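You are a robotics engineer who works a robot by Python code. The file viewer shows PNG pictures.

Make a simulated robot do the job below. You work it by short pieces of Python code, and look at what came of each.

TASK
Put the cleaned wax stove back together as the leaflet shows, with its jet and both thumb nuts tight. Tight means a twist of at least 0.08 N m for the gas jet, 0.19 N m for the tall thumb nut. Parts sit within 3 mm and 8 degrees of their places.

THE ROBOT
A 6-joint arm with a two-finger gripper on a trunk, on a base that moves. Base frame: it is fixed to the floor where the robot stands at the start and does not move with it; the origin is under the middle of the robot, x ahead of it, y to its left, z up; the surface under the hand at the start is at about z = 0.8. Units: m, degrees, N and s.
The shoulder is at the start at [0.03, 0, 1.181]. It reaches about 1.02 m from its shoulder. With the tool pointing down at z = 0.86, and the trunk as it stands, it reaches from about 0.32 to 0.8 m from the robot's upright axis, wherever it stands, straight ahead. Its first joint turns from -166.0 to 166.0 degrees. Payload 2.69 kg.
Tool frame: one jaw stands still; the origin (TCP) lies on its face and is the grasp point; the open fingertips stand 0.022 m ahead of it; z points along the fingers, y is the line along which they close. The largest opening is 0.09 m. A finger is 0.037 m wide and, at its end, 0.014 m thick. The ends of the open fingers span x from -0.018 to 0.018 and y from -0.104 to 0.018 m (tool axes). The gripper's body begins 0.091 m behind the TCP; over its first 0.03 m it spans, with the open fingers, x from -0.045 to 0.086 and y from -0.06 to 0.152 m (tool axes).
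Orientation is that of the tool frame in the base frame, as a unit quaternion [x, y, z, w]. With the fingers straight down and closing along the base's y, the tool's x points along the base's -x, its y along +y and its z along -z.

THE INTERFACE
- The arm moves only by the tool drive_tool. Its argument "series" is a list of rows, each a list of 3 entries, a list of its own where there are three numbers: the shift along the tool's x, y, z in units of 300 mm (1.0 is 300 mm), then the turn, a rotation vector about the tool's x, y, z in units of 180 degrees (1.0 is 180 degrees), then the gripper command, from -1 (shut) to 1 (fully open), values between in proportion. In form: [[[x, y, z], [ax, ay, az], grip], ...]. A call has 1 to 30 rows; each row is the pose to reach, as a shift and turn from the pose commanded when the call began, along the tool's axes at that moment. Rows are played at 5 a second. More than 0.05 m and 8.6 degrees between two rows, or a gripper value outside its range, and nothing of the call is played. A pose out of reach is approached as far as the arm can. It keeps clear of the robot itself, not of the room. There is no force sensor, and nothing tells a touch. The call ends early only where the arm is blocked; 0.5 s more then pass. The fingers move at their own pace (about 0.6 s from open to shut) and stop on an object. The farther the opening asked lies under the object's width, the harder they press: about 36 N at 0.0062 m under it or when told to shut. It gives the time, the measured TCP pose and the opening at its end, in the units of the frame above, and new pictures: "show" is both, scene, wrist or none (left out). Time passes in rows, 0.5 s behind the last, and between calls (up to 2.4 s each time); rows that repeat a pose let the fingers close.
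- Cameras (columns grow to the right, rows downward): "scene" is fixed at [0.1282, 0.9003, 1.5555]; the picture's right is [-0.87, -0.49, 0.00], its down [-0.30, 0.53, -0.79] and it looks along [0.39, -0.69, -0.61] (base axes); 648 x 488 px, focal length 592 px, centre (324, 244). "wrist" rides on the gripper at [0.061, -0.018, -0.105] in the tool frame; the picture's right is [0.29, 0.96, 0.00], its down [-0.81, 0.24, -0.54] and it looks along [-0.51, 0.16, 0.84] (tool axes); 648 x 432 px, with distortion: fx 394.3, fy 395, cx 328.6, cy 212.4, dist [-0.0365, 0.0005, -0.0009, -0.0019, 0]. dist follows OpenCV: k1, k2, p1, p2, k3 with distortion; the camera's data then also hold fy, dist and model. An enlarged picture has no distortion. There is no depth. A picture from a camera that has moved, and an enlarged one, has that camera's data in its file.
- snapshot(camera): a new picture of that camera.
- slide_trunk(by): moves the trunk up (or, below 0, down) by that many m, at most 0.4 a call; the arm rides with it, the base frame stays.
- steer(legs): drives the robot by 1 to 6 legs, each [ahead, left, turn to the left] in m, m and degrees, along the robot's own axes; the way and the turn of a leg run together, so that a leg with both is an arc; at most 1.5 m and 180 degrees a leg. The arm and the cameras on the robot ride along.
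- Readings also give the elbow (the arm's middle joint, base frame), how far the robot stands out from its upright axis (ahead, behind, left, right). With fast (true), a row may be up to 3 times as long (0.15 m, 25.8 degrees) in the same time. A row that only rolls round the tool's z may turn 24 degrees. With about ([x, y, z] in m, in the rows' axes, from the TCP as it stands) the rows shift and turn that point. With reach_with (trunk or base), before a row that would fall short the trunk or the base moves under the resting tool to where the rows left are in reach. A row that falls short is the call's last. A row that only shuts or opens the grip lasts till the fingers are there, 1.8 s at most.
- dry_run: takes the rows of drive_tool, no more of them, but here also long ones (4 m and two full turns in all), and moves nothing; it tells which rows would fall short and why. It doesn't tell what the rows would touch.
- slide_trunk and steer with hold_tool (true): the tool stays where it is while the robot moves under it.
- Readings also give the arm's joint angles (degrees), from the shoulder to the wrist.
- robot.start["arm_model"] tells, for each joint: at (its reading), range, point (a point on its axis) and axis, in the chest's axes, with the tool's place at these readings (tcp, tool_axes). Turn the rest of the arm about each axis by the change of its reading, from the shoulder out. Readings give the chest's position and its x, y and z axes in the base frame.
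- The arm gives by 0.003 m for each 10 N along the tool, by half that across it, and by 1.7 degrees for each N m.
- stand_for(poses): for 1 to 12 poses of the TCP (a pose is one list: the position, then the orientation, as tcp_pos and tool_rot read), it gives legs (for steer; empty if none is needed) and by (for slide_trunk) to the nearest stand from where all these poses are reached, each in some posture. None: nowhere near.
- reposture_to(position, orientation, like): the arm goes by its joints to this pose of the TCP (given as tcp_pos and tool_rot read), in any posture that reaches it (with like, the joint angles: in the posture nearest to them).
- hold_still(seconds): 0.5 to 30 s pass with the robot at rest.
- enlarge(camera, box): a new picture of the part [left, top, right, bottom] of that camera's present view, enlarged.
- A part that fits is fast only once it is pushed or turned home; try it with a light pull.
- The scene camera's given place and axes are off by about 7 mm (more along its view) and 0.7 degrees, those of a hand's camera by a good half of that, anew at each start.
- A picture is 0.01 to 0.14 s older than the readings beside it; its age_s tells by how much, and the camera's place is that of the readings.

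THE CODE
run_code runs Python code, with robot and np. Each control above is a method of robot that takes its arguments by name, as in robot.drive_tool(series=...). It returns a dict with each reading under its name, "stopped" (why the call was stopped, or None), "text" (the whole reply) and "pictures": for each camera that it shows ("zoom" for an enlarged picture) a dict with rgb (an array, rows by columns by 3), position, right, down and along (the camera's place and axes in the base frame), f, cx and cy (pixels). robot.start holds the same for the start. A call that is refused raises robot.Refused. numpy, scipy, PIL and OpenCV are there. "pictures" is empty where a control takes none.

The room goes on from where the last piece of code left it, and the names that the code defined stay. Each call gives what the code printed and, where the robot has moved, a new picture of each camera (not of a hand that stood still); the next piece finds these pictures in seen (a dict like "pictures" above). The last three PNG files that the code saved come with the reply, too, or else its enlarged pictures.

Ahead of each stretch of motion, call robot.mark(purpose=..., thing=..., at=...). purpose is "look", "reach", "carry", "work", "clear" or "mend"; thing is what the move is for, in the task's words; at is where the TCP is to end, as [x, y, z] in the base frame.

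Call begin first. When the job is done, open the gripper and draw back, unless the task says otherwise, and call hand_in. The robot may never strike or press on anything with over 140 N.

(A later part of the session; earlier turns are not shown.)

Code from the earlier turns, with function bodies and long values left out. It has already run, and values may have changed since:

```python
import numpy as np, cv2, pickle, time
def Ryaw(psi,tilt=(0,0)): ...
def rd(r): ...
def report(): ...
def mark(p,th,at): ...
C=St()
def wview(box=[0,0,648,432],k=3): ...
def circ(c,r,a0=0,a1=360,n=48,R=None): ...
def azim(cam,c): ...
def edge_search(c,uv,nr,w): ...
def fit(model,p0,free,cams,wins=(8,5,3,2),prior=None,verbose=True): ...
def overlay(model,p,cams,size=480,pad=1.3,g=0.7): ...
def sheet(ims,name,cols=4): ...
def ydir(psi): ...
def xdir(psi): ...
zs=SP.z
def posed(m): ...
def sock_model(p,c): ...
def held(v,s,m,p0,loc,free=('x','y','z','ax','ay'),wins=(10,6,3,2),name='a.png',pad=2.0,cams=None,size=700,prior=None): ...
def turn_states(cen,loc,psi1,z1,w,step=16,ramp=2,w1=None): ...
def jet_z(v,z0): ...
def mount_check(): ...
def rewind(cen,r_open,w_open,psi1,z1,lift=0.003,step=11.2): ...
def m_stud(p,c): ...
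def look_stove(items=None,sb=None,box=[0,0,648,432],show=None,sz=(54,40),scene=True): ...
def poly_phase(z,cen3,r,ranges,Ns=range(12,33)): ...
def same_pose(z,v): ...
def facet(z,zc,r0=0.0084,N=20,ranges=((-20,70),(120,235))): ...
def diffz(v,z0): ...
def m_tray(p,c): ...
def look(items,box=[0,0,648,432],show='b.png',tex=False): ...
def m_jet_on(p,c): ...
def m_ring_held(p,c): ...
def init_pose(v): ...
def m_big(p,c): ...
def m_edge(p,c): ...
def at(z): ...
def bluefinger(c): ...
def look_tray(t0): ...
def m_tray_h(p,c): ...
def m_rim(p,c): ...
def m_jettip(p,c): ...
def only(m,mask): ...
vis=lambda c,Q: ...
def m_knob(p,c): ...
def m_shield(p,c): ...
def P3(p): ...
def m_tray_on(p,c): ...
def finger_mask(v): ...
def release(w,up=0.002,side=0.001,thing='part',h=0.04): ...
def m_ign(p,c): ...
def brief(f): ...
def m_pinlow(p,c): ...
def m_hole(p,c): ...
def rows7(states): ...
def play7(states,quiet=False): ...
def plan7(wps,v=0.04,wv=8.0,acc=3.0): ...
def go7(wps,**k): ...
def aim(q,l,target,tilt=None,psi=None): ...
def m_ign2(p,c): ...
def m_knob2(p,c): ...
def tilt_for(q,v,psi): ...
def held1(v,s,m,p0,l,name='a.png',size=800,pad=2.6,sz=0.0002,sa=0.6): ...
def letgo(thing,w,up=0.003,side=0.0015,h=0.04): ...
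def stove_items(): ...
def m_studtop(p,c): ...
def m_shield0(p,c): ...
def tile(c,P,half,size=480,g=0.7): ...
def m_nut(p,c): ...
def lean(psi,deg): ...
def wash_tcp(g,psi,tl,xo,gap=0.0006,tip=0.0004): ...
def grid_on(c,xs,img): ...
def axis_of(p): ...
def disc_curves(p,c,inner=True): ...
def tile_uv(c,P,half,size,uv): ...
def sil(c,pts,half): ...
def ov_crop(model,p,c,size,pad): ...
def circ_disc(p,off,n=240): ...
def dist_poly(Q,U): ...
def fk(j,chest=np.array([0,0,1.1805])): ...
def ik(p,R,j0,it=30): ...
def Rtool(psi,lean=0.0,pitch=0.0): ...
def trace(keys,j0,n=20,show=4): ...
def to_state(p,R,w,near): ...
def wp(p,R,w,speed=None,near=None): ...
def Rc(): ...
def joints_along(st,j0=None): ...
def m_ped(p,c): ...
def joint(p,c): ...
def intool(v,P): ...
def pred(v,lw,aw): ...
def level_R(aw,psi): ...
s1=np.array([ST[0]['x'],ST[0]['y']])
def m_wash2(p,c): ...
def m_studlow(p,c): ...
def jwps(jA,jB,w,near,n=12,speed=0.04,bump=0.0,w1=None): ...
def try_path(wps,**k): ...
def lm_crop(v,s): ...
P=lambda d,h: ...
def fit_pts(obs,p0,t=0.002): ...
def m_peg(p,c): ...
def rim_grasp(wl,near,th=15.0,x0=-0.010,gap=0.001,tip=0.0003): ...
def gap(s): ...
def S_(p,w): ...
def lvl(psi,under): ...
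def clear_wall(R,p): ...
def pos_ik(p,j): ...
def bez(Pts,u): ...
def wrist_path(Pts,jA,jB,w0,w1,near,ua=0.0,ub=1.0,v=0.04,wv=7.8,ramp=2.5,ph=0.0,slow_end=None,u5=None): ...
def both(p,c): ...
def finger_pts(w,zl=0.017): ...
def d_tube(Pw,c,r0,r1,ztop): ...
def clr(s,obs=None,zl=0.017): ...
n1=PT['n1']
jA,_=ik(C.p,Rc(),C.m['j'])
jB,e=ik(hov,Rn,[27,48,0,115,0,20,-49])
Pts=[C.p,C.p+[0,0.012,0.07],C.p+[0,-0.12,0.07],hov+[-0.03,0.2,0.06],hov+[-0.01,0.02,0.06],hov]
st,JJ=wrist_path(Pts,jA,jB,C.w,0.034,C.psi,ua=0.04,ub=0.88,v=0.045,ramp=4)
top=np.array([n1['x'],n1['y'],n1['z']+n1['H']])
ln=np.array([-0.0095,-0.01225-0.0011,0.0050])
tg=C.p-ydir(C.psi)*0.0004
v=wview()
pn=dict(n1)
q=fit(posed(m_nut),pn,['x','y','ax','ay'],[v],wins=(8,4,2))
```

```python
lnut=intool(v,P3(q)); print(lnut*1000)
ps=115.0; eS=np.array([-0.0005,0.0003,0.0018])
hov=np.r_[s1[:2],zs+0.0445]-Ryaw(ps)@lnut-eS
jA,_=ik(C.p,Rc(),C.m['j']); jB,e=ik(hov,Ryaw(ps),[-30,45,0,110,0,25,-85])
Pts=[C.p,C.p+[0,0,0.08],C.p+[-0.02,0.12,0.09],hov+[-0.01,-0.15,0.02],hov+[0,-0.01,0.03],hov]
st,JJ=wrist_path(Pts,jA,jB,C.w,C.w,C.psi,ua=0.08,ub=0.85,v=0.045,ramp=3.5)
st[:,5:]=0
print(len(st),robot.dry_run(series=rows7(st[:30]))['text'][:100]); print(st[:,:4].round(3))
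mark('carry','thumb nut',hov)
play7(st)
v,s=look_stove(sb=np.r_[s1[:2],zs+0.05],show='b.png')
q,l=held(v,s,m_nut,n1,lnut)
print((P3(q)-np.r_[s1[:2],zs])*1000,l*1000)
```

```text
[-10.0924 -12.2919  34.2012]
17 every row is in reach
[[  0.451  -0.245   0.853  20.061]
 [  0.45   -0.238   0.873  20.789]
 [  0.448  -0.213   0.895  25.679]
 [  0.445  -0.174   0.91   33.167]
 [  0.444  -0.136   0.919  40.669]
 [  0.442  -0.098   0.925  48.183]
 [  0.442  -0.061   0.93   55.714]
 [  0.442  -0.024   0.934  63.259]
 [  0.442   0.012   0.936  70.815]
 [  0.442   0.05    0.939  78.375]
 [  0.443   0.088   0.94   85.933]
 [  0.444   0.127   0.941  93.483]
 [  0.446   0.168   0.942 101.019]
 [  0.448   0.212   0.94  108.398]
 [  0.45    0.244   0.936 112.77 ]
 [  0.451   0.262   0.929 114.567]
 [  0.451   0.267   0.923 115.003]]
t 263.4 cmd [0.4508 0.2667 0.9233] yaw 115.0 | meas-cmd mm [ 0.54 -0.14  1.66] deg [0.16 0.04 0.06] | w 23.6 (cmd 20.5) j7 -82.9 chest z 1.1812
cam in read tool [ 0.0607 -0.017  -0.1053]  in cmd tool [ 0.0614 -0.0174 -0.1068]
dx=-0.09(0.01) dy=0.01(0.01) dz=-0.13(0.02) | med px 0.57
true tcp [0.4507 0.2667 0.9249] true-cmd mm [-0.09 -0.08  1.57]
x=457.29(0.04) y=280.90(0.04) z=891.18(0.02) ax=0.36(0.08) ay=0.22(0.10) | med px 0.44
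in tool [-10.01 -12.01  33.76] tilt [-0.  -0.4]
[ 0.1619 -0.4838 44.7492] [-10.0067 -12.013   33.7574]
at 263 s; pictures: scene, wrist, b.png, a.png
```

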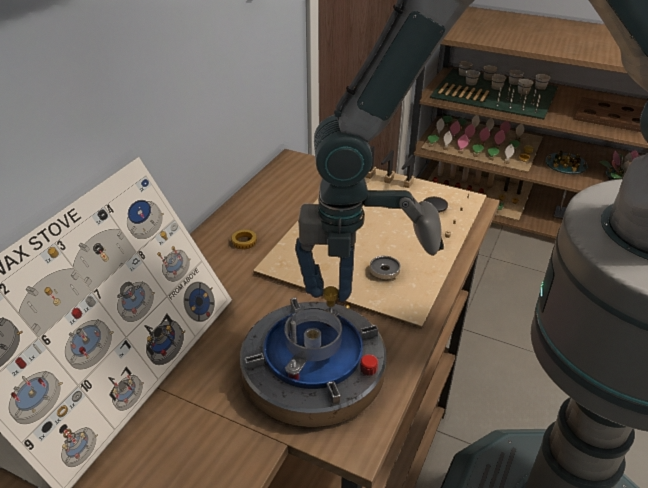

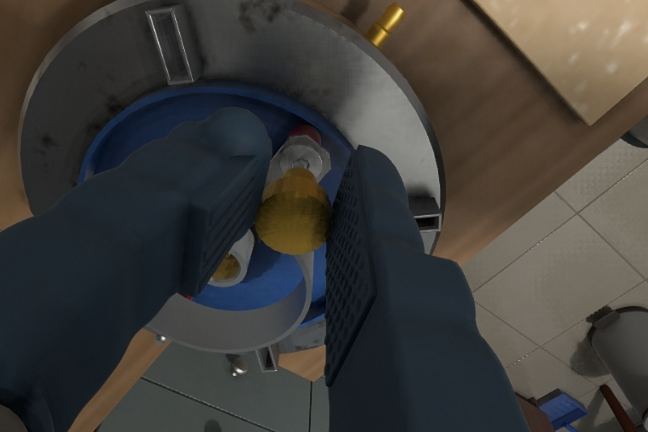

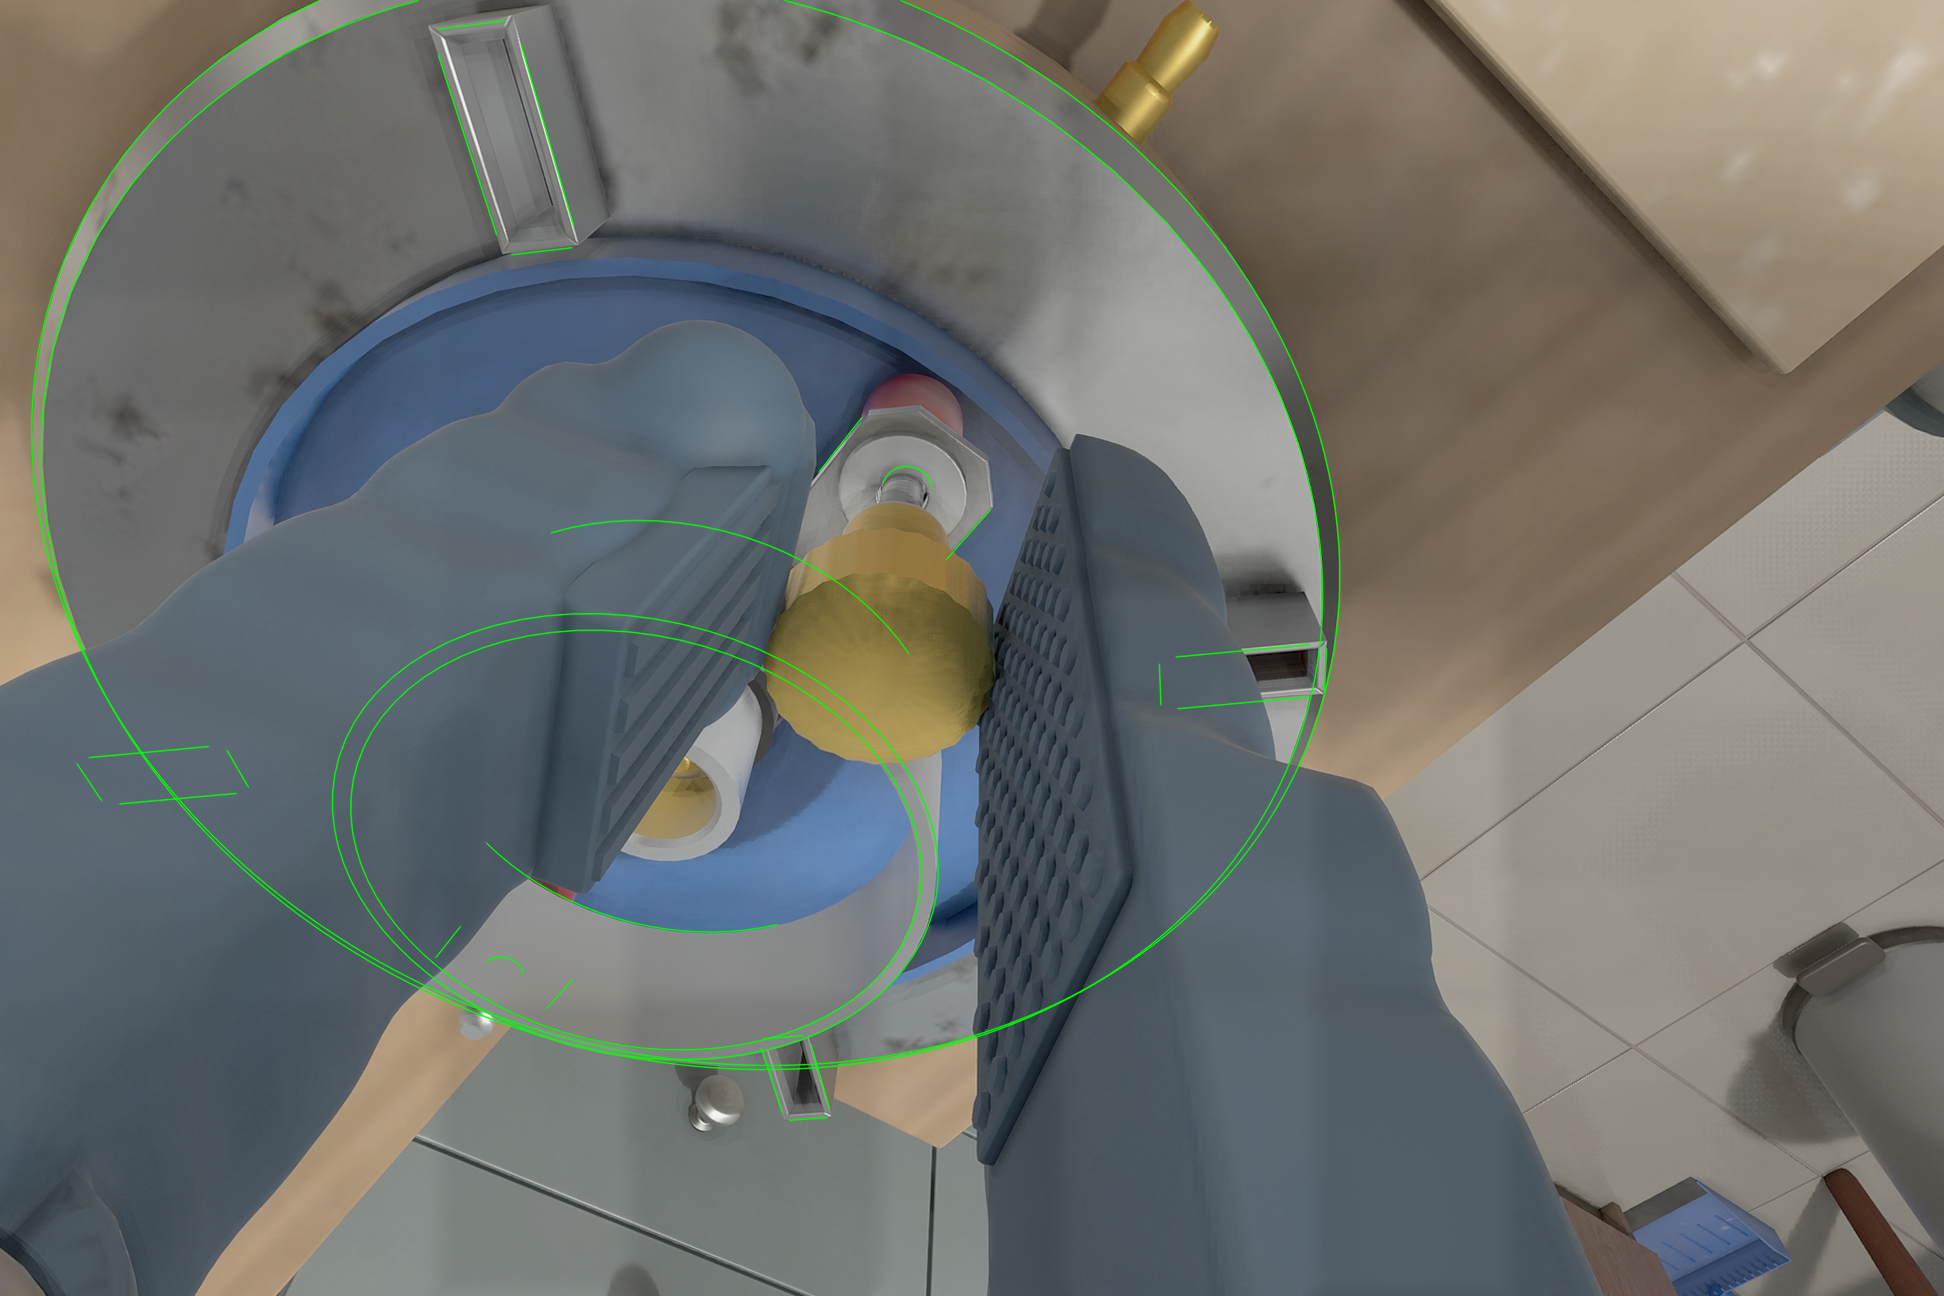

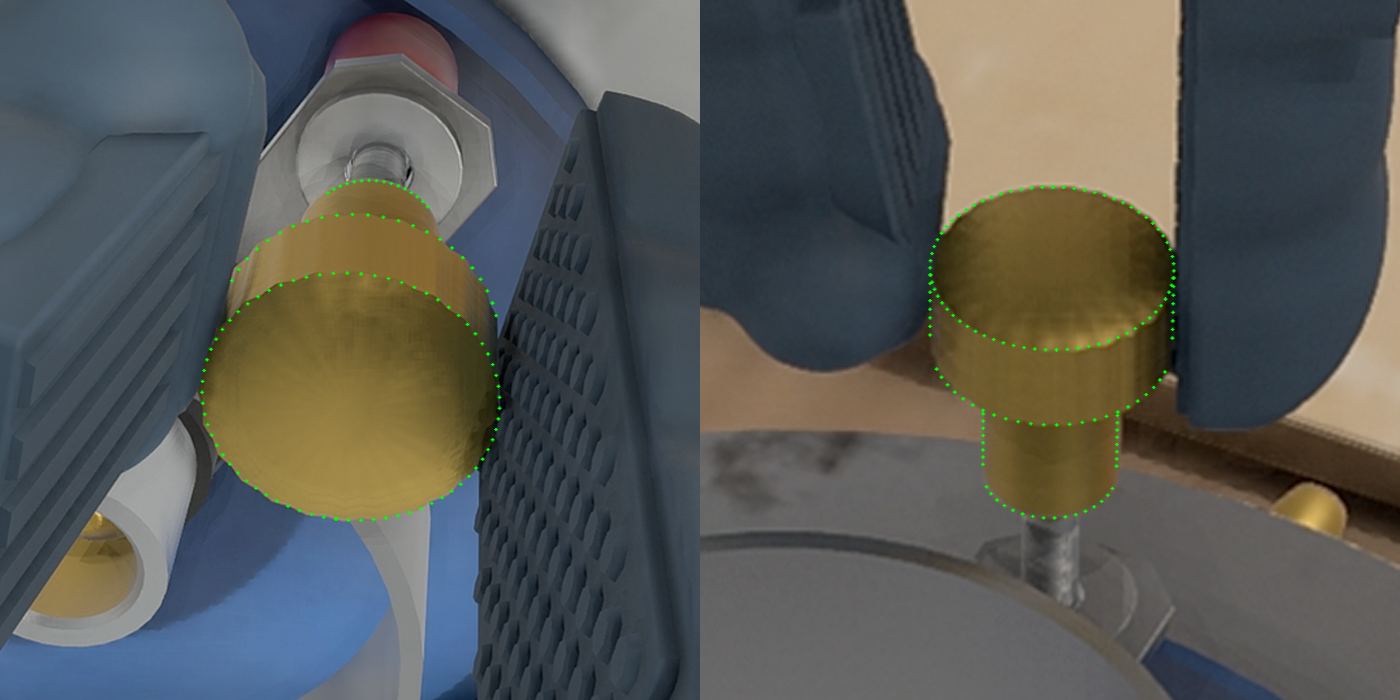

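```python
S1=np.array([s1[0],s1[1]-0.00015])
lnut=l.copy()
tg=aim(q,l,np.r_[S1,zs+0.0320])
print([np.round(clr(np.r_[tg+[0,0,0.0016-dz],C.psi,0.0236,0,0],zl=0.0165),1) for dz in (0,0.002)])
mark('carry','thumb nut',tg)
go7([(tg+[0,0,0.009],C.psi,C.w,0.003),(tg,C.psi,C.w,0.0025)],acc=2)
v,s=look_stove(sb=np.r_[s1[:2],zs+0.045],show=None)
q,l=held(v,s,m_nut,n1,lnut)
print((P3(q)-np.r_[S1,zs])*1000,l*1000)
```

```text
[array([18.1,  4.1]), array([18.1,  4.1])]
t 265.0 cmd [0.4506 0.2671 0.9106] yaw 115.0 | meas-cmd mm [-0.09 -0.37  0.41] deg [ 0.06  0.1  -0.09] | w 23.6 (cmd 20.5) j7 -82.7 chest z 1.1812
cam in read tool [ 0.0609 -0.017  -0.1071]  in cmd tool [ 0.0614 -0.0167 -0.1074]
dx=0.03(0.01) dy=0.16(0.01) dz=-0.91(0.02) | med px 0.46
true tcp [0.4503 0.2669 0.9111] true-cmd mm [-0.33 -0.14  0.56]
x=457.21(0.04) y=280.89(0.03) z=877.52(0.02) ax=-0.10(0.08) ay=-0.18(0.10) | med px 0.29
in tool [ -9.67 -12.16  33.66] tilt [0.1 0.2]
[ 0.0806 -0.3384 31.0847] [ -9.6695 -12.1561  33.6565]
at 265 s; pictures: scene, wrist, a.png
```

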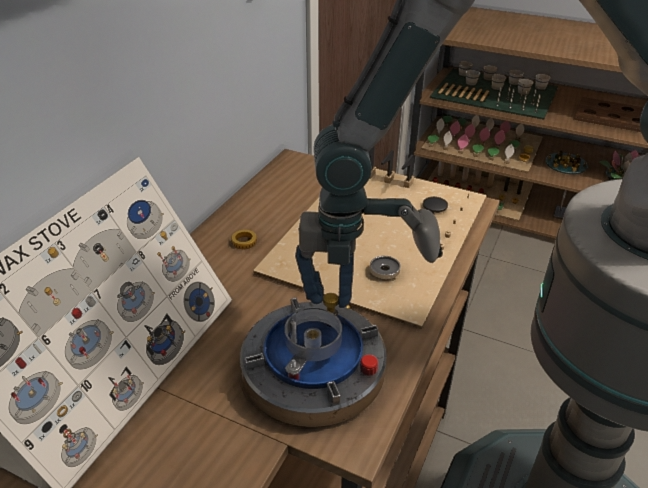

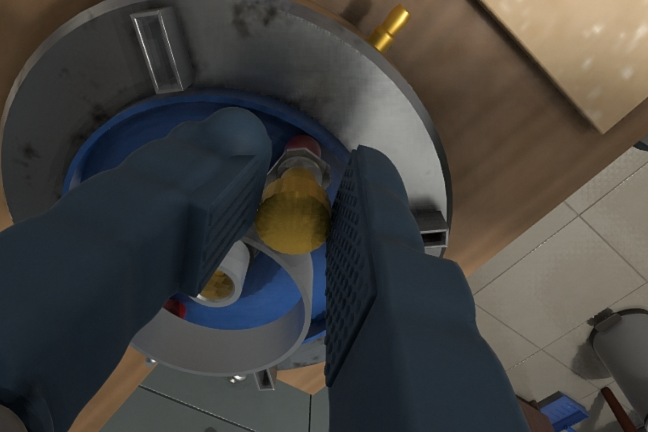

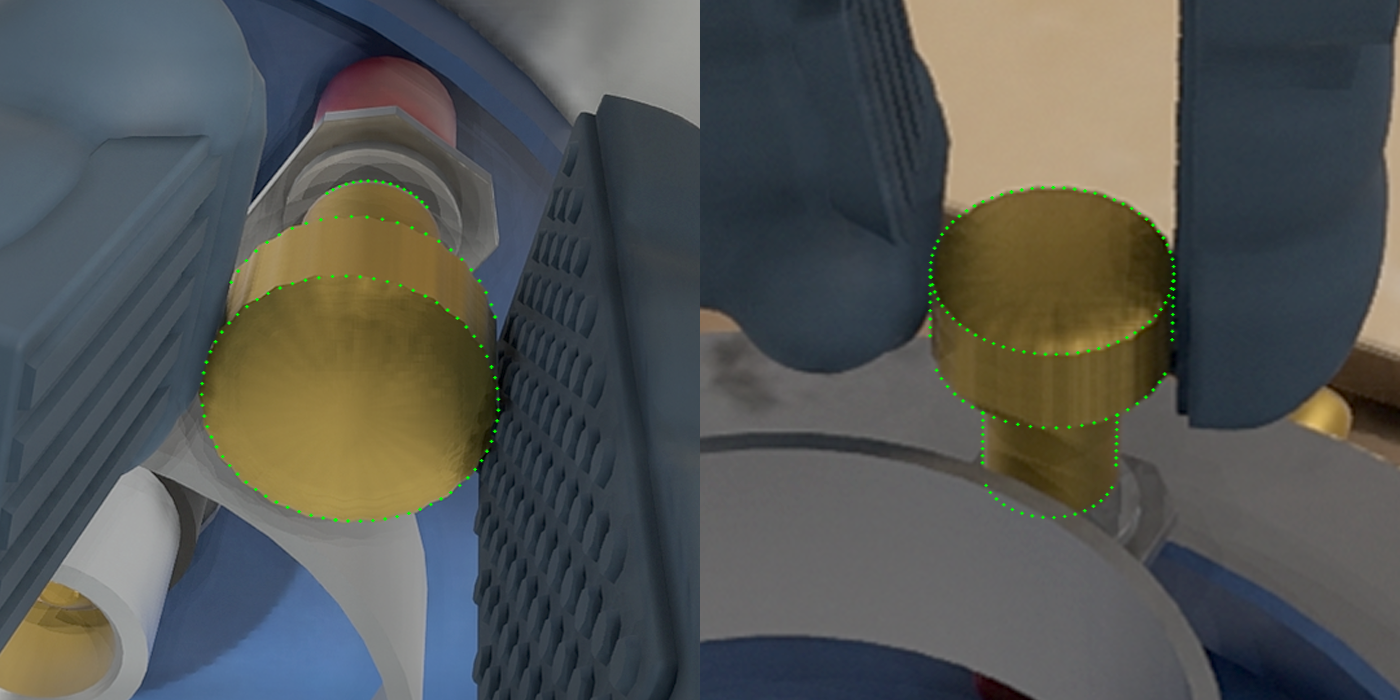

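```python
def arc_states(cen,loc0,loc1,ps0,ps1,z0,z1,w0,w1,step=8.4,ramp=2.0,early=False):
    """hand about a fixed upright axis cen; loc = axis' place in the tool (xy)"""
    n=int(np.ceil(abs(ps1-ps0)/step+ramp-1+1e-6)); n=max(n,2)
    while True:
        vel=np.minimum(1,np.minimum((np.arange(n)+1.0)/ramp,(n-np.arange(n))/ramp)); u=np.cumsum(vel); u/=u[-1]
        if np.abs(np.diff(np.r_[0,u])).max()*abs(ps1-ps0)<=step: break
        n+=1
    out=[]
    for f in u:
        ps=ps0+(ps1-ps0)*f; lo=np.array(loc0)+(np.array(loc1)-np.array(loc0))*f
        p=np.r_[cen[:2],0]-Ryaw(ps)@np.r_[lo[:2],0]; p[2]=z0+(z1-z0)*f
        out.append(np.r_[p,ps,w0+(w1-w0)*f,0,0])
    return np.array(out)
cen=(C.p+Rc()@l)[:2]+np.array([0,0.0002]); print(cen-S1)
z0=C.p[2]
st=np.r_[[np.r_[C.p-[0,0,0.001],C.psi,C.w,0,0],np.r_[C.p-[0,0,0.002],C.psi,C.w,0,0]],arc_states(cen,l,l,C.psi,66,z0-0.002,z0-0.0025,C.w,C.w)]
print([np.round(clr(s_+[0,0,0.0016,0,0.003,0,0],zl=0.0165),1) for s_ in st[-3:]])
mark('work','thumb nut',st[-1][:3])
play7(st)
v,s=look_stove(sb=np.r_[s1[:2],zs+0.045],show=None)
q,l=held(v,s,m_nut,n1,lnut)
print((P3(q)-np.r_[S1,zs])*1000,l*1000)
```

```text
[ 0.0004 -0.0001]
[array([ 8.8, 14.6]), array([ 5.9, 16.7]), array([ 4.1, 17.8])]
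t 267.3 cmd [0.4425 0.2773 0.9081] yaw 66.0 | meas-cmd mm [-0.19 -0.78  3.31] deg [-0.38  0.16 -0.08] | w 23.6 (cmd 20.5) j7 -31.6 chest z 1.1812
cam in read tool [ 0.0613 -0.017  -0.1051]  in cmd tool [ 0.0614 -0.017  -0.1088]
dx=-0.27(0.01) dy=0.42(0.01) dz=-0.12(0.02) | med px 0.51
true tcp [0.4418 0.2771 0.9114] true-cmd mm [-0.67 -0.15  3.32]
x=456.87(0.05) y=280.95(0.03) z=877.69(0.03) ax=-0.27(0.07) ay=0.08(0.11) | med px 0.28
in tool [ -9.76 -12.17  33.68] tilt [0.  0.3]
[-0.2644 -0.2819 31.2566] [ -9.7608 -12.1704  33.6817]
at 267 s; pictures: scene, wrist, a.png
```

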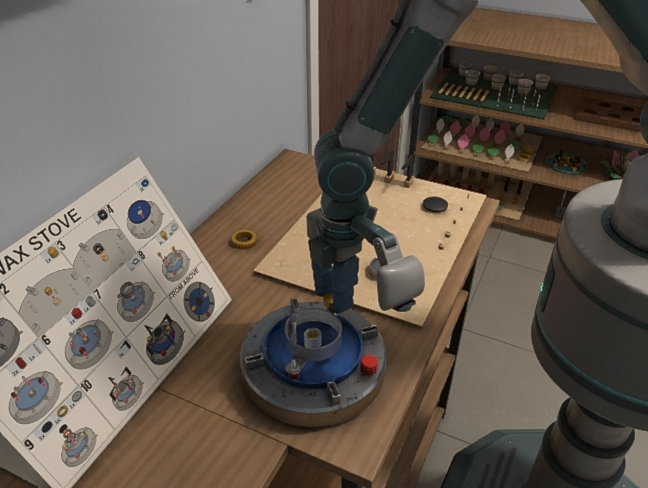

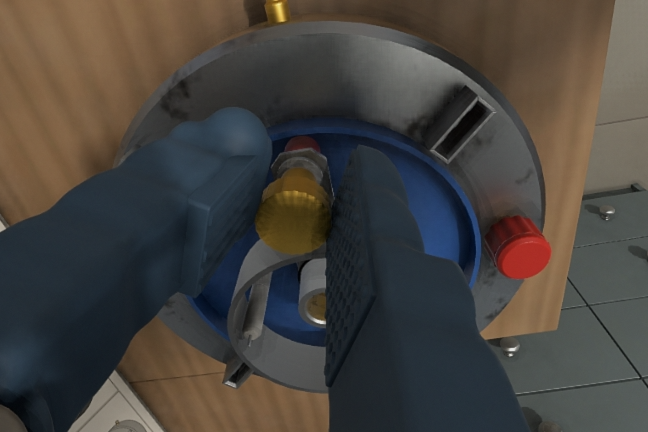

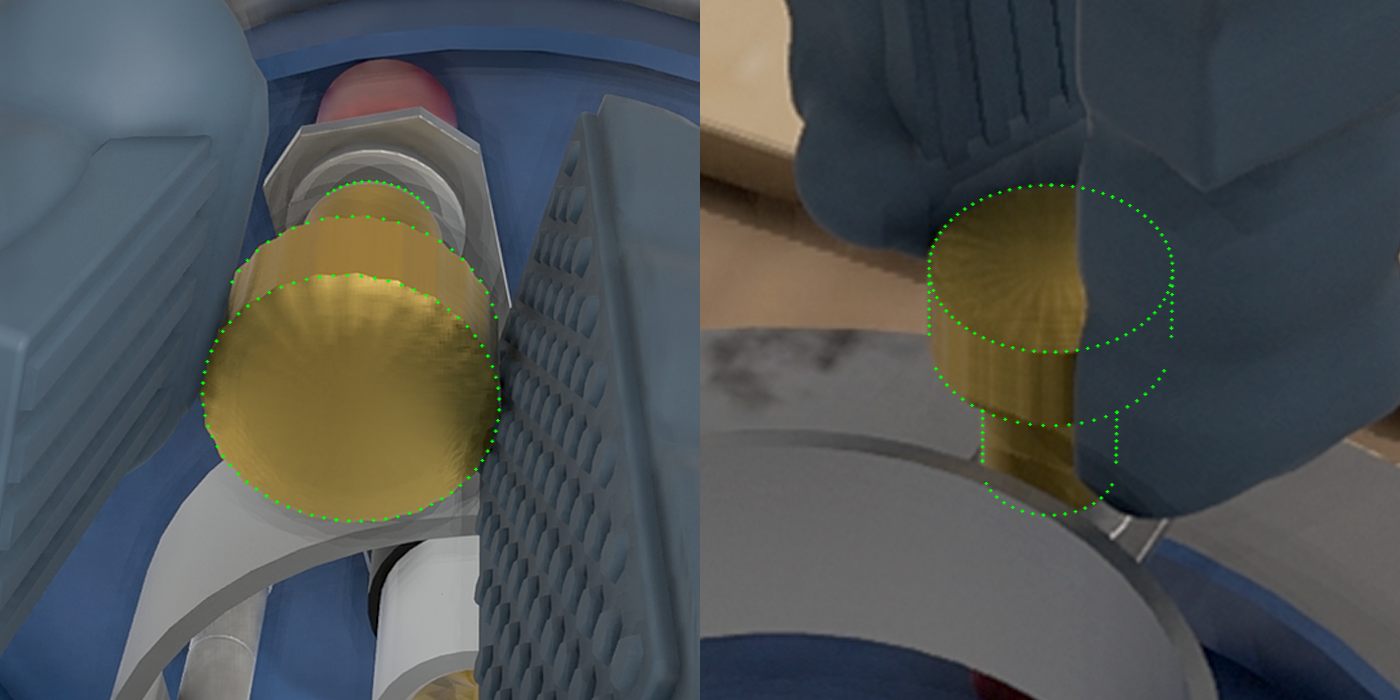

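```python
def playf(states,quiet=False):
    states=np.array(states); r=None
    for ch in np.array_split(states,int(np.ceil(len(states)/30))):
        r=robot.drive_tool(series=rows7(ch),fast=True)
        C.p=ch[-1][:3].copy(); C.psi=ch[-1][3]; C.w=ch[-1][4]; C.tilt=ch[-1][5:7].copy()
        C.m=rd(r); C.log.append((C.p.copy(),C.psi,C.w,C.tilt.copy(),C.m))
        if r['stopped']: print('STOPPED',r['text']); raise RuntimeError('stopped')
    if not quiet: report()
def at_axis(cen,loc,ps,z,w):
    p=np.r_[cen[:2],0]-Ryaw(ps)@np.r_[loc[:2],0]; p[2]=z; return np.r_[p,ps,w,0,0]
def cycle(cen,x0,x1,psA,psB,z,wg=0.0205,wo=0.030,gap=0.0016,lift=0.002,step=13.5,back=15.0,dz=0.0004,r=0.0122):
    lo0=(x0,-r-gap); lo1=(x1,-r-gap); lg_=(x1,-r); zu=z+lift
    S=[at_axis(cen,(x0,-r-0.3*gap),C.psi,C.p[2]+0.3*max(zu-C.p[2],0)*0.5,wo),at_axis(cen,lo0,C.psi+2,(C.p[2]+zu)/2,wo)]
    A=arc_states(cen,lo0,lo1,C.psi+2,psA,zu,zu,wo,wo,step=back); A[-1,2]=(z+dz+zu)/2
    S+=list(A)+[at_axis(cen,(x1,-r-0.0003),psA,z+dz,(wo+wg)/2),at_axis(cen,lg_,psA,z+dz,wg),at_axis(cen,lg_,psA-1,z+dz,wg)]
    S+=list(arc_states(cen,lg_,lg_,psA-1,psB,z+dz,z,wg,wg,step=step))
    return np.array(S)
zc_=zs+0.0655
st=cycle(cen,-0.0097,-0.010,200,60,zc_)
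print(len(st),robot.dry_run(series=rows7(st[:30]))['text'][:200]); J=joints_along(st)
for s_,j_ in zip(st,J): 
    s3=s_+[-0.0004,-0.0001,0.0012,0,0,0,0]; s3[4]=max(s3[4],0.0236); print(s_[:3].round(4),round(s_[3]),round(s_[4]*1000),j_[5].round(),np.round(clr(s3,zl=0.0155+(s3[4]-0.0236)*0.15),1))
```

```text
27 every row is in reach
[0.442  0.2775 0.909 ] 66 30 -33.0 [ 4.3 21.8]
[0.4411 0.2773 0.911 ] 68 30 -35.0 [ 5.2 21.1]
[0.4417 0.2753 0.9139] 75 30 -42.0 [ 8.2 19.6]
[0.4437 0.2714 0.9139] 90 30 -57.0 [12.1 14.3]
[0.4466 0.2682 0.9139] 105 30 -73.0 [16.2  8.7]
[0.4503 0.2659 0.9139] 119 30 -88.0 [20.4  3.3]
[0.4544 0.2645 0.9139] 134 30 -103.0 [24.4  2.6]
[0.4588 0.2642 0.9139] 149 30 -118.0 [28.   2.6]
[0.4631 0.2651 0.9139] 163 30 -132.0 [31.1  2.6]
[0.467  0.267  0.9139] 178 30 -147.0 [33.4  2.6]
[0.4703 0.2699 0.9139] 193 30 -162.0 [32.7  2.6]
[0.4716 0.2716 0.9131] 200 30 -169.0 [30.8  1.8]
[0.4712 0.2728 0.9123] 200 25 -169.0 [29.5  1.8]
[0.4711 0.2731 0.9123] 200 20 -169.0 [29.2  2. ]
[0.471  0.2729 0.9123] 199 20 -168.0 [29.5  2. ]
[0.47   0.2715 0.9123] 193 20 -162.0 [31.1  2. ]
[0.4675 0.269  0.9123] 180 20 -149.0 [32.   1.9]
[0.4646 0.2671 0.9122] 167 20 -136.0 [30.3  1.9]
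[0.4614 0.2659 0.9122] 155 20 -124.0 [27.9  1.9]
[0.4579 0.2654 0.9122] 142 20 -111.0 [25.1  1.8]
[0.4545 0.2657 0.9121] 130 20 -98.0 [22.   1.8]
[0.4512 0.2667 0.9121] 117 20 -85.0 [18.8  3.8]
[0.4482 0.2685 0.9121] 104 20 -72.0 [15.5  8.1]
[0.4456 0.2708 0.912 ] 92 20 -59.0 [12.4 12.1]
[0.4436 0.2737 0.912 ] 79 20 -46.0 [ 9.6 15.7]
[0.4423 0.2769 0.912 ] 66 20 -33.0 [ 4.8 19.3]
[0.442  0.2786 0.9119] 60 20 -27.0 [ 2.  20.8]
at 267 s; pictures: scene, wrist
```

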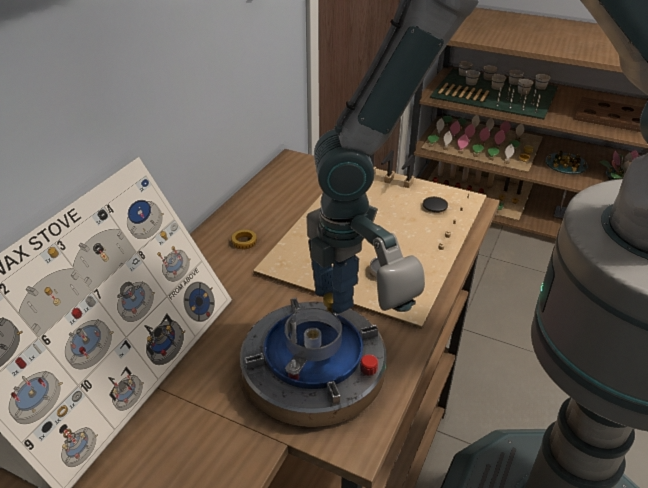

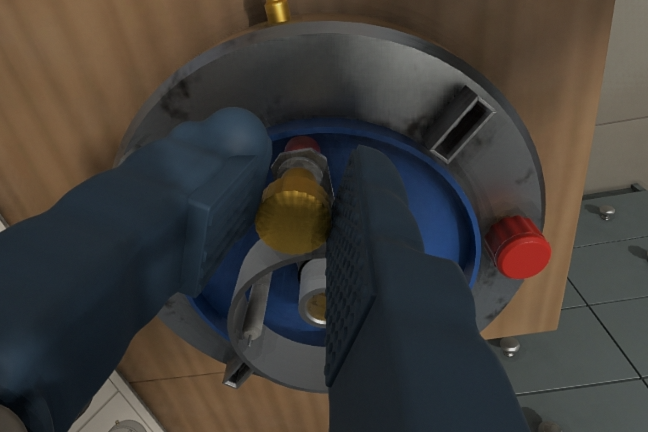

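```python
mark('work','thumb nut',st[-1][:3])
playf(st)
def nutlook(S,zguess,name='a.png',free=('x','y','z')):
    v,s=look_stove(sb=np.r_[S,zs+0.045],show=None)
    s.occ=bluefinger(s)
    p0=dict(n1); p0.update(x=S[0],y=S[1],z=zguess)
    q=fit(m_nut,p0,list(free),[v,s],wins=(10,6,3,2))
    print('nut',((P3(q)-np.r_[S,zs])*1000).round(2),'top in tool',(intool(v,P3(q)+[0,0,q['H']])*1000).round(2))
    sheet(overlay(m_nut,q,[v,s],size=700,pad=2.2),name)
    return q,v,s
q,v,s=nutlook(S1,zs+0.031)
NUT1=[(49+140,q['z']-zs)]
```

```text
t 273.0 cmd [0.442  0.2786 0.9119] yaw 60.0 | meas-cmd mm [-0.56 -0.41  2.66] deg [-0.24 -0.27  0.1 ] | w 23.6 (cmd 20.5) j7 -25.3 chest z 1.1812
cam in read tool [ 0.0613 -0.0176 -0.1051]  in cmd tool [ 0.0618 -0.0168 -0.108 ]
dx=-0.12(0.01) dy=0.25(0.01) dz=0.59(0.02) | med px 0.42
true tcp [0.4413 0.2786 0.9149] true-cmd mm [-0.65  0.01  2.92]
x=456.91(0.02) y=281.10(0.02) z=877.46(0.04) | med px 0.44
nut [-0.22 -0.13 31.03] top in tool [ -9.96 -12.22   9.51]
at 273 s; pictures: scene, wrist, a.png
```

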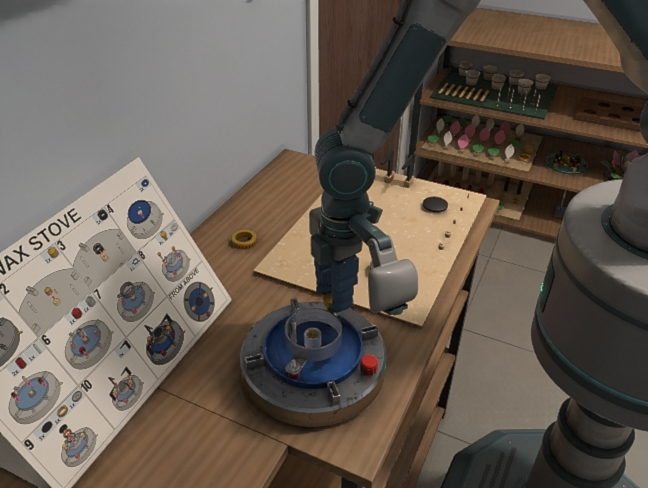

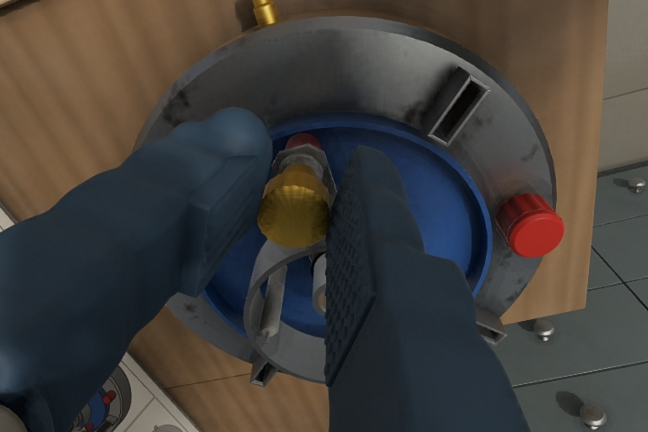

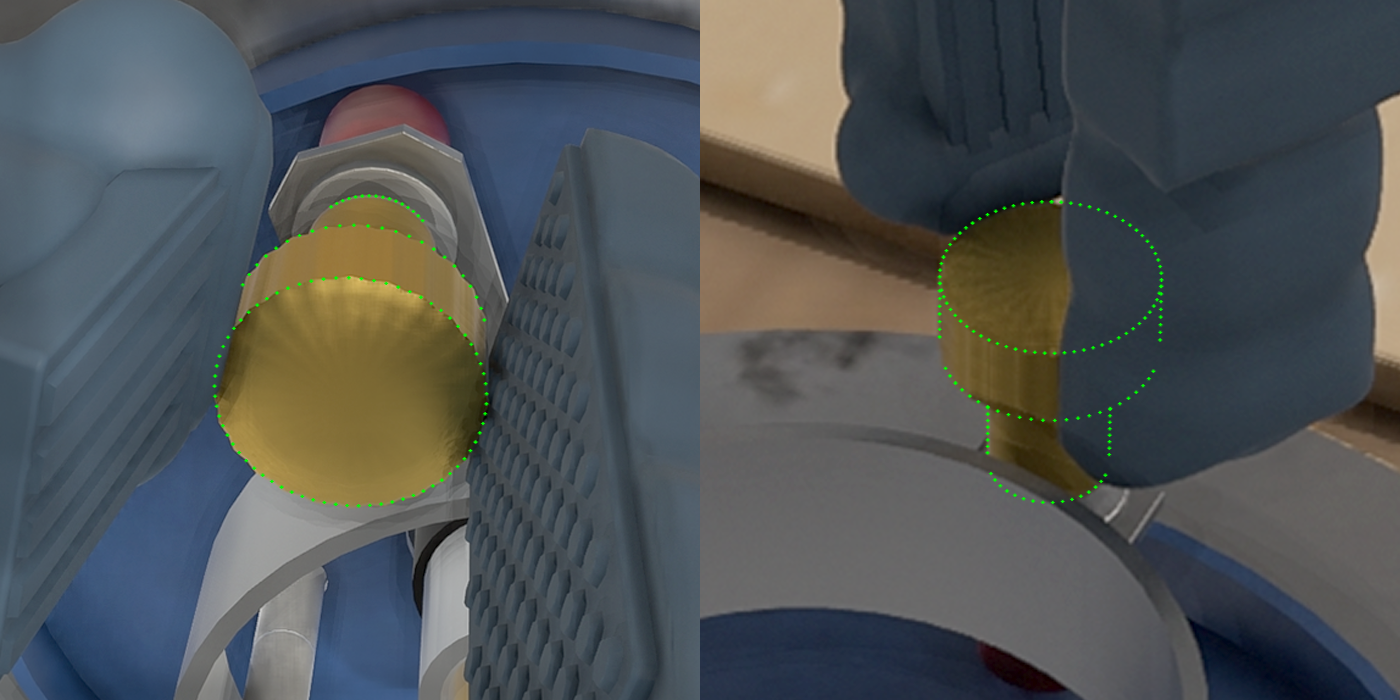

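```python
zc_=zs+0.0650
for k in range(2):
    st=cycle(cen,-0.010,-0.010,201,60,zc_); playf(st)
q,v,s=nutlook(S1,zs+0.0303)
NUT1.append((NUT1[-1][0]+282,q['z']-zs)); print(NUT1)
```

```text
t 279.3 cmd [0.442  0.2786 0.9114] yaw 60.0 | meas-cmd mm [-0.66 -1.11  1.76] deg [-0.43  0.28 -0.25] | w 23.6 (cmd 20.5) j7 -25.0 chest z 1.1812
t 285.8 cmd [0.442  0.2786 0.9114] yaw 60.0 | meas-cmd mm [-0.06 -0.01  2.66] deg [-0.08 -0.31  0.  ] | w 23.2 (cmd 20.5) j7 -25.3 chest z 1.1812
cam in read tool [ 0.0615 -0.0174 -0.1054]  in cmd tool [ 0.0617 -0.0168 -0.1081]
dx=-0.26(0.01) dy=0.24(0.01) dz=0.63(0.02) | med px 0.43
true tcp [0.4414 0.2788 0.9144] true-cmd mm [-0.58  0.18  3.01]
x=456.88(0.02) y=281.04(0.02) z=876.71(0.04) | med px 0.44
nut [-0.25 -0.19 30.27] top in tool [ -9.68 -12.25   9.87]
[(189, np.float64(0.03102526610699985)), (471, np.float64(0.030273438388274232))]
at 286 s; pictures: scene, wrist, a.png
```

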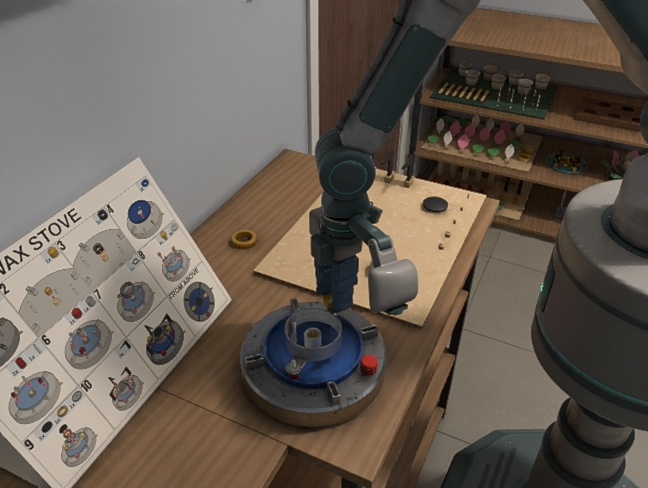

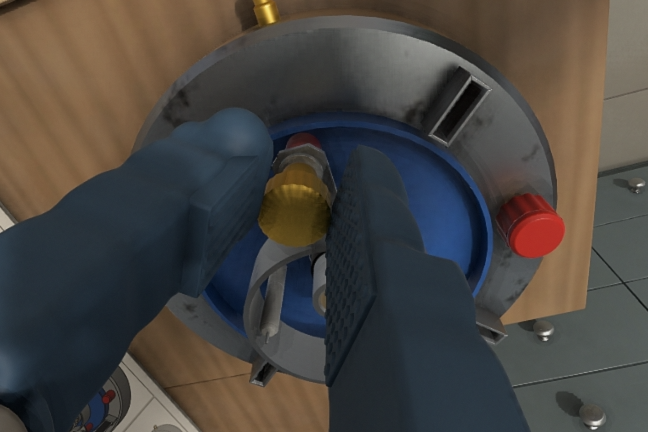

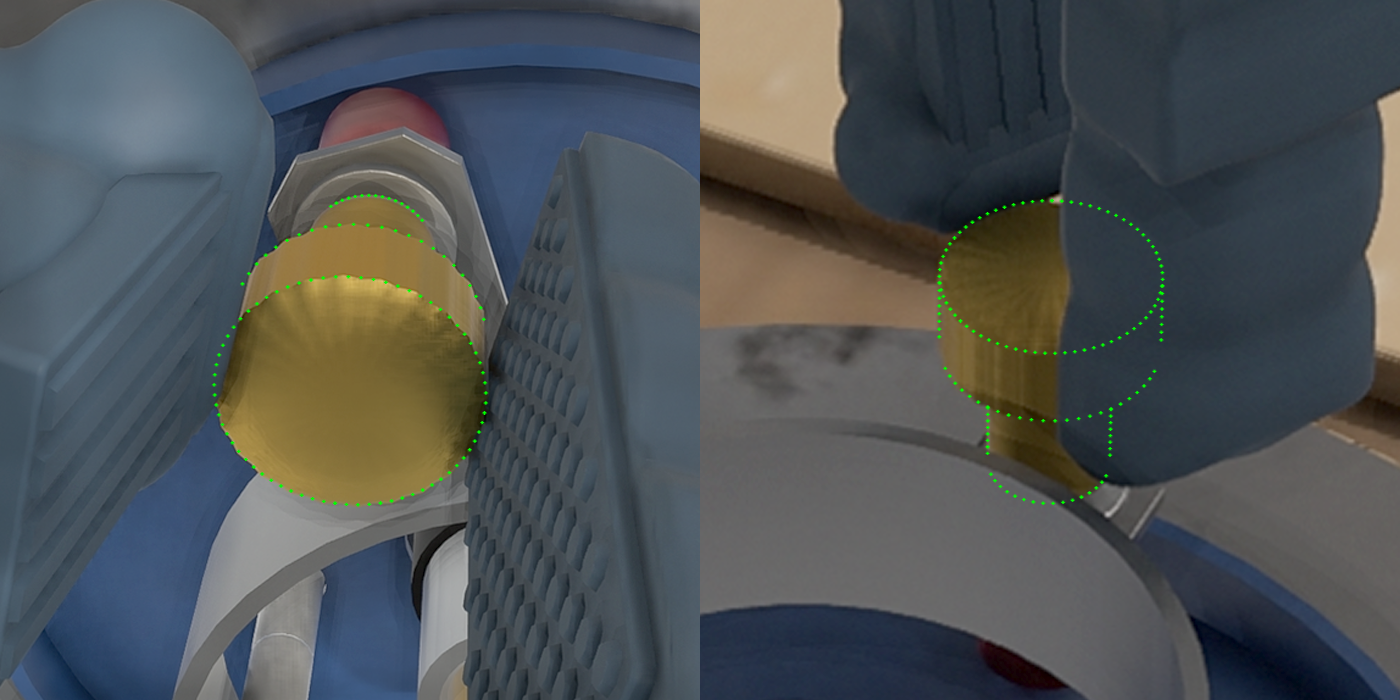

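```python
zc_=zs+0.0645
for k in range(3):
    st=cycle(cen,-0.010,-0.010,201,60,zc_,lift=0.0022); playf(st)
q,v,s=nutlook(S1,zs+0.0291)
NUT1.append((NUT1[-1][0]+423,q['z']-zs)); print(NUT1)
```

```text
t 292.2 cmd [0.442  0.2786 0.9109] yaw 60.0 | meas-cmd mm [-1.16 -0.11  2.36] deg [-0.3  -0.17 -0.25] | w 23.2 (cmd 20.5) j7 -24.6 chest z 1.1812
t 298.6 cmd [0.442  0.2786 0.9109] yaw 60.0 | meas-cmd mm [-1.16 -0.01  2.16] deg [-0.26 -0.02 -0.41] | w 23.2 (cmd 20.5) j7 -24.9 chest z 1.1812
t 305.0 cmd [0.442  0.2786 0.9109] yaw 60.0 | meas-cmd mm [-0.06 -0.31  2.16] deg [-0.26 -0.02  0.  ] | w 23.6 (cmd 20.5) j7 -25.6 chest z 1.1811
cam in read tool [ 0.0625 -0.0174 -0.1051]  in cmd tool [ 0.0624 -0.0173 -0.1076]
dx=-0.26(0.01) dy=0.08(0.01) dz=-0.82(0.02) | med px 0.57
true tcp [0.4412 0.2783 0.9122] true-cmd mm [-0.73 -0.32  1.24]
x=456.88(0.02) y=280.79(0.02) z=875.37(0.04) | med px 0.27
nut [-0.25 -0.44 28.94] top in tool [ -9.95 -12.31   8.89]
[(189, np.float64(0.03102526610699985)), (471, np.float64(0.030273438388274232)), (894, np.float64(0.028936139723434118))]
at 305 s; pictures: scene, wrist, a.png
```

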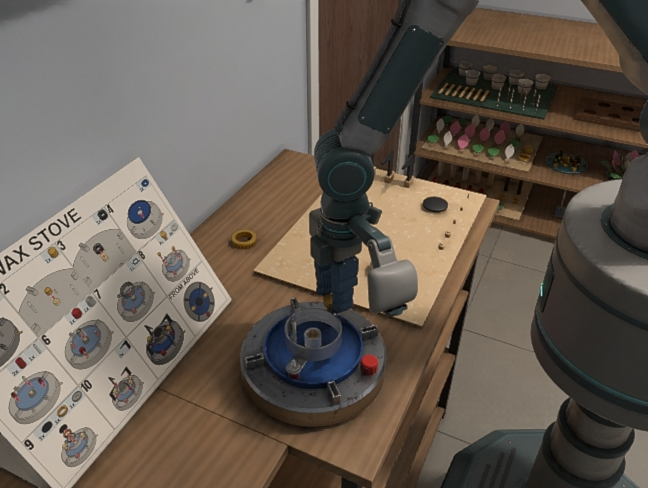

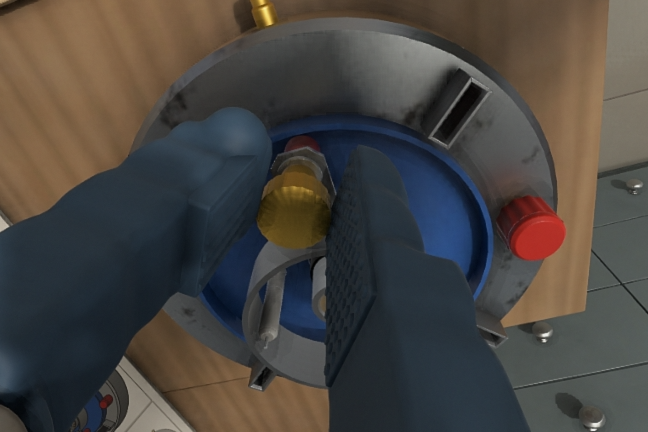

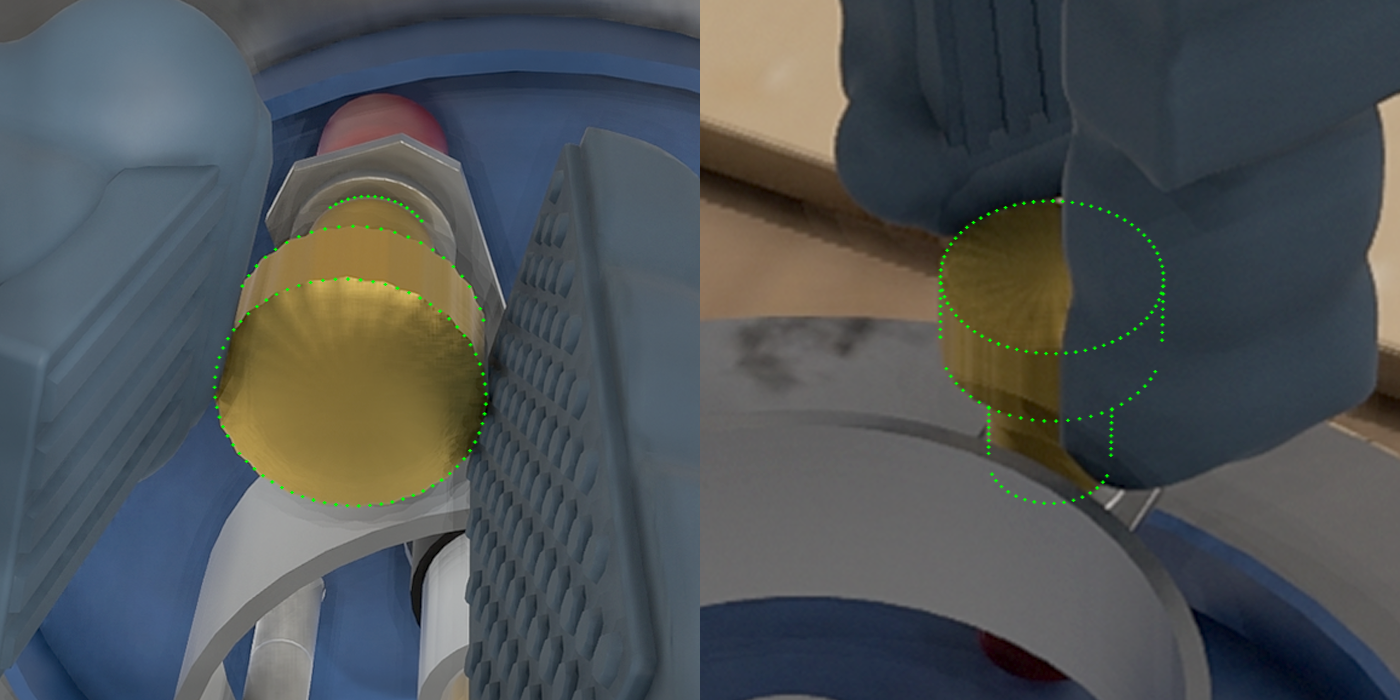

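```python
def knurl(v,q,N=24,name=None):
    """phase (deg, mod 15, base frame) of the head's flutes from its top edge"""
    top=np.array([q['x'],q['y'],q['z']+q['H']]); uv=v.proj(top)
    z=wview([int(uv[0]/3-54),int(uv[1]/3-45),int(uv[0]/3+54),int(uv[1]/3+45)],6) 
    z.pos=v.pos.copy(); z.R=v.R.copy()
    Pc=circ(top,q['r'],0,359.5,720); u=z.proj(Pc); u2=z.proj(circ(top,q['r']+0.0001,0,359.5,720)); sc=np.linalg.norm(u2-u,axis=1); nr=(u2-u)/sc[:,None]
    t,ok,s_=edge_search(z,u,nr,8); dr=t/sc*0.1
    a=np.arange(720)*0.5; rel=(a-azim(v,top)+180)%360-180
    m=ok&((np.abs(rel)<50)|(np.abs(rel)>125)); A=np.c_[np.cos(np.radians(a*N)),np.sin(np.radians(a*N)),np.ones(720),np.cos(np.radians(a)),np.sin(np.radians(a)),np.cos(np.radians(2*a)),np.sin(np.radians(2*a))]
    w_=m*1.0
    for _ in range(4):
        c=np.linalg.lstsq(A*w_[:,None],dr*w_,rcond=None)[0]; e=dr-A@c; w_=m/np.sqrt(1+(e/0.1)**2)
    ph=np.degrees(np.arctan2(c[1],c[0]))/N%(360/N)
    yaw=np.degrees(np.arctan2(v.T[1][1,1],v.T[1][0,1]))-90
    print('knurl amp %.3f phase %.2f  in hand %.2f  res %.3f n %d'%(np.hypot(c[0],c[1]),ph,(ph-yaw)%(360/N),np.median(np.abs(e[m])),m.sum()))
    return ph,(ph-yaw)%(360/N)
ph0=knurl(v,q)
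zc_=zs+0.0648
for k in range(2):
    st=cycle(cen,-0.010,-0.010,201,60,zc_,lift=0.0022); playf(st)
q,v,s=nutlook(S1,zs+0.0282); ph1=knurl(v,q)
NUT1.append((NUT1[-1][0]+282,q['z']-zs)); print(NUT1)
```

```text
cam in read tool [ 0.0625 -0.0174 -0.1051]  in cmd tool [ 0.0624 -0.0173 -0.1076]
knurl amp 0.121 phase 0.61  in hand 0.43  res 0.013 n 417
t 311.2 cmd [0.442  0.2786 0.9112] yaw 60.0 | meas-cmd mm [-0.56  0.09  2.56] deg [ 0.06 -0.1  -0.16] | w 22.8 (cmd 20.5) j7 -25.7 chest z 1.1803
t 317.4 cmd [0.442  0.2786 0.9112] yaw 60.0 | meas-cmd mm [-1.16  0.39  0.46] deg [-0.51 -0.03 -0.41] | w 23.4 (cmd 20.5) j7 -24.7 chest z 1.1803
cam in read tool [ 0.0623 -0.0192 -0.1073]  in cmd tool [ 0.0619 -0.0171 -0.1084]
dx=-0.01(0.01) dy=-0.04(0.01) dz=-0.12(0.02) | med px 0.40
true tcp [0.4412 0.2784 0.9128] true-cmd mm [-0.74 -0.24  1.52]
x=457.05(0.02) y=281.05(0.02) z=874.97(0.04) | med px 0.43
nut [-0.08 -0.18 28.54] top in tool [-10.35 -12.29   9.82]
cam in read tool [ 0.0623 -0.0192 -0.1073]  in cmd tool [ 0.0619 -0.0171 -0.1084]
knurl amp 0.121 phase 4.29  in hand 4.59  res 0.011 n 419
[(189, np.float64(0.03102526610699985)), (471, np.float64(0.030273438388274232)), (894, np.float64(0.028936139723434118)), (1176, np.float64(0.028537004155109735))]
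at 317 s; pictures: scene, wrist, a.png
```

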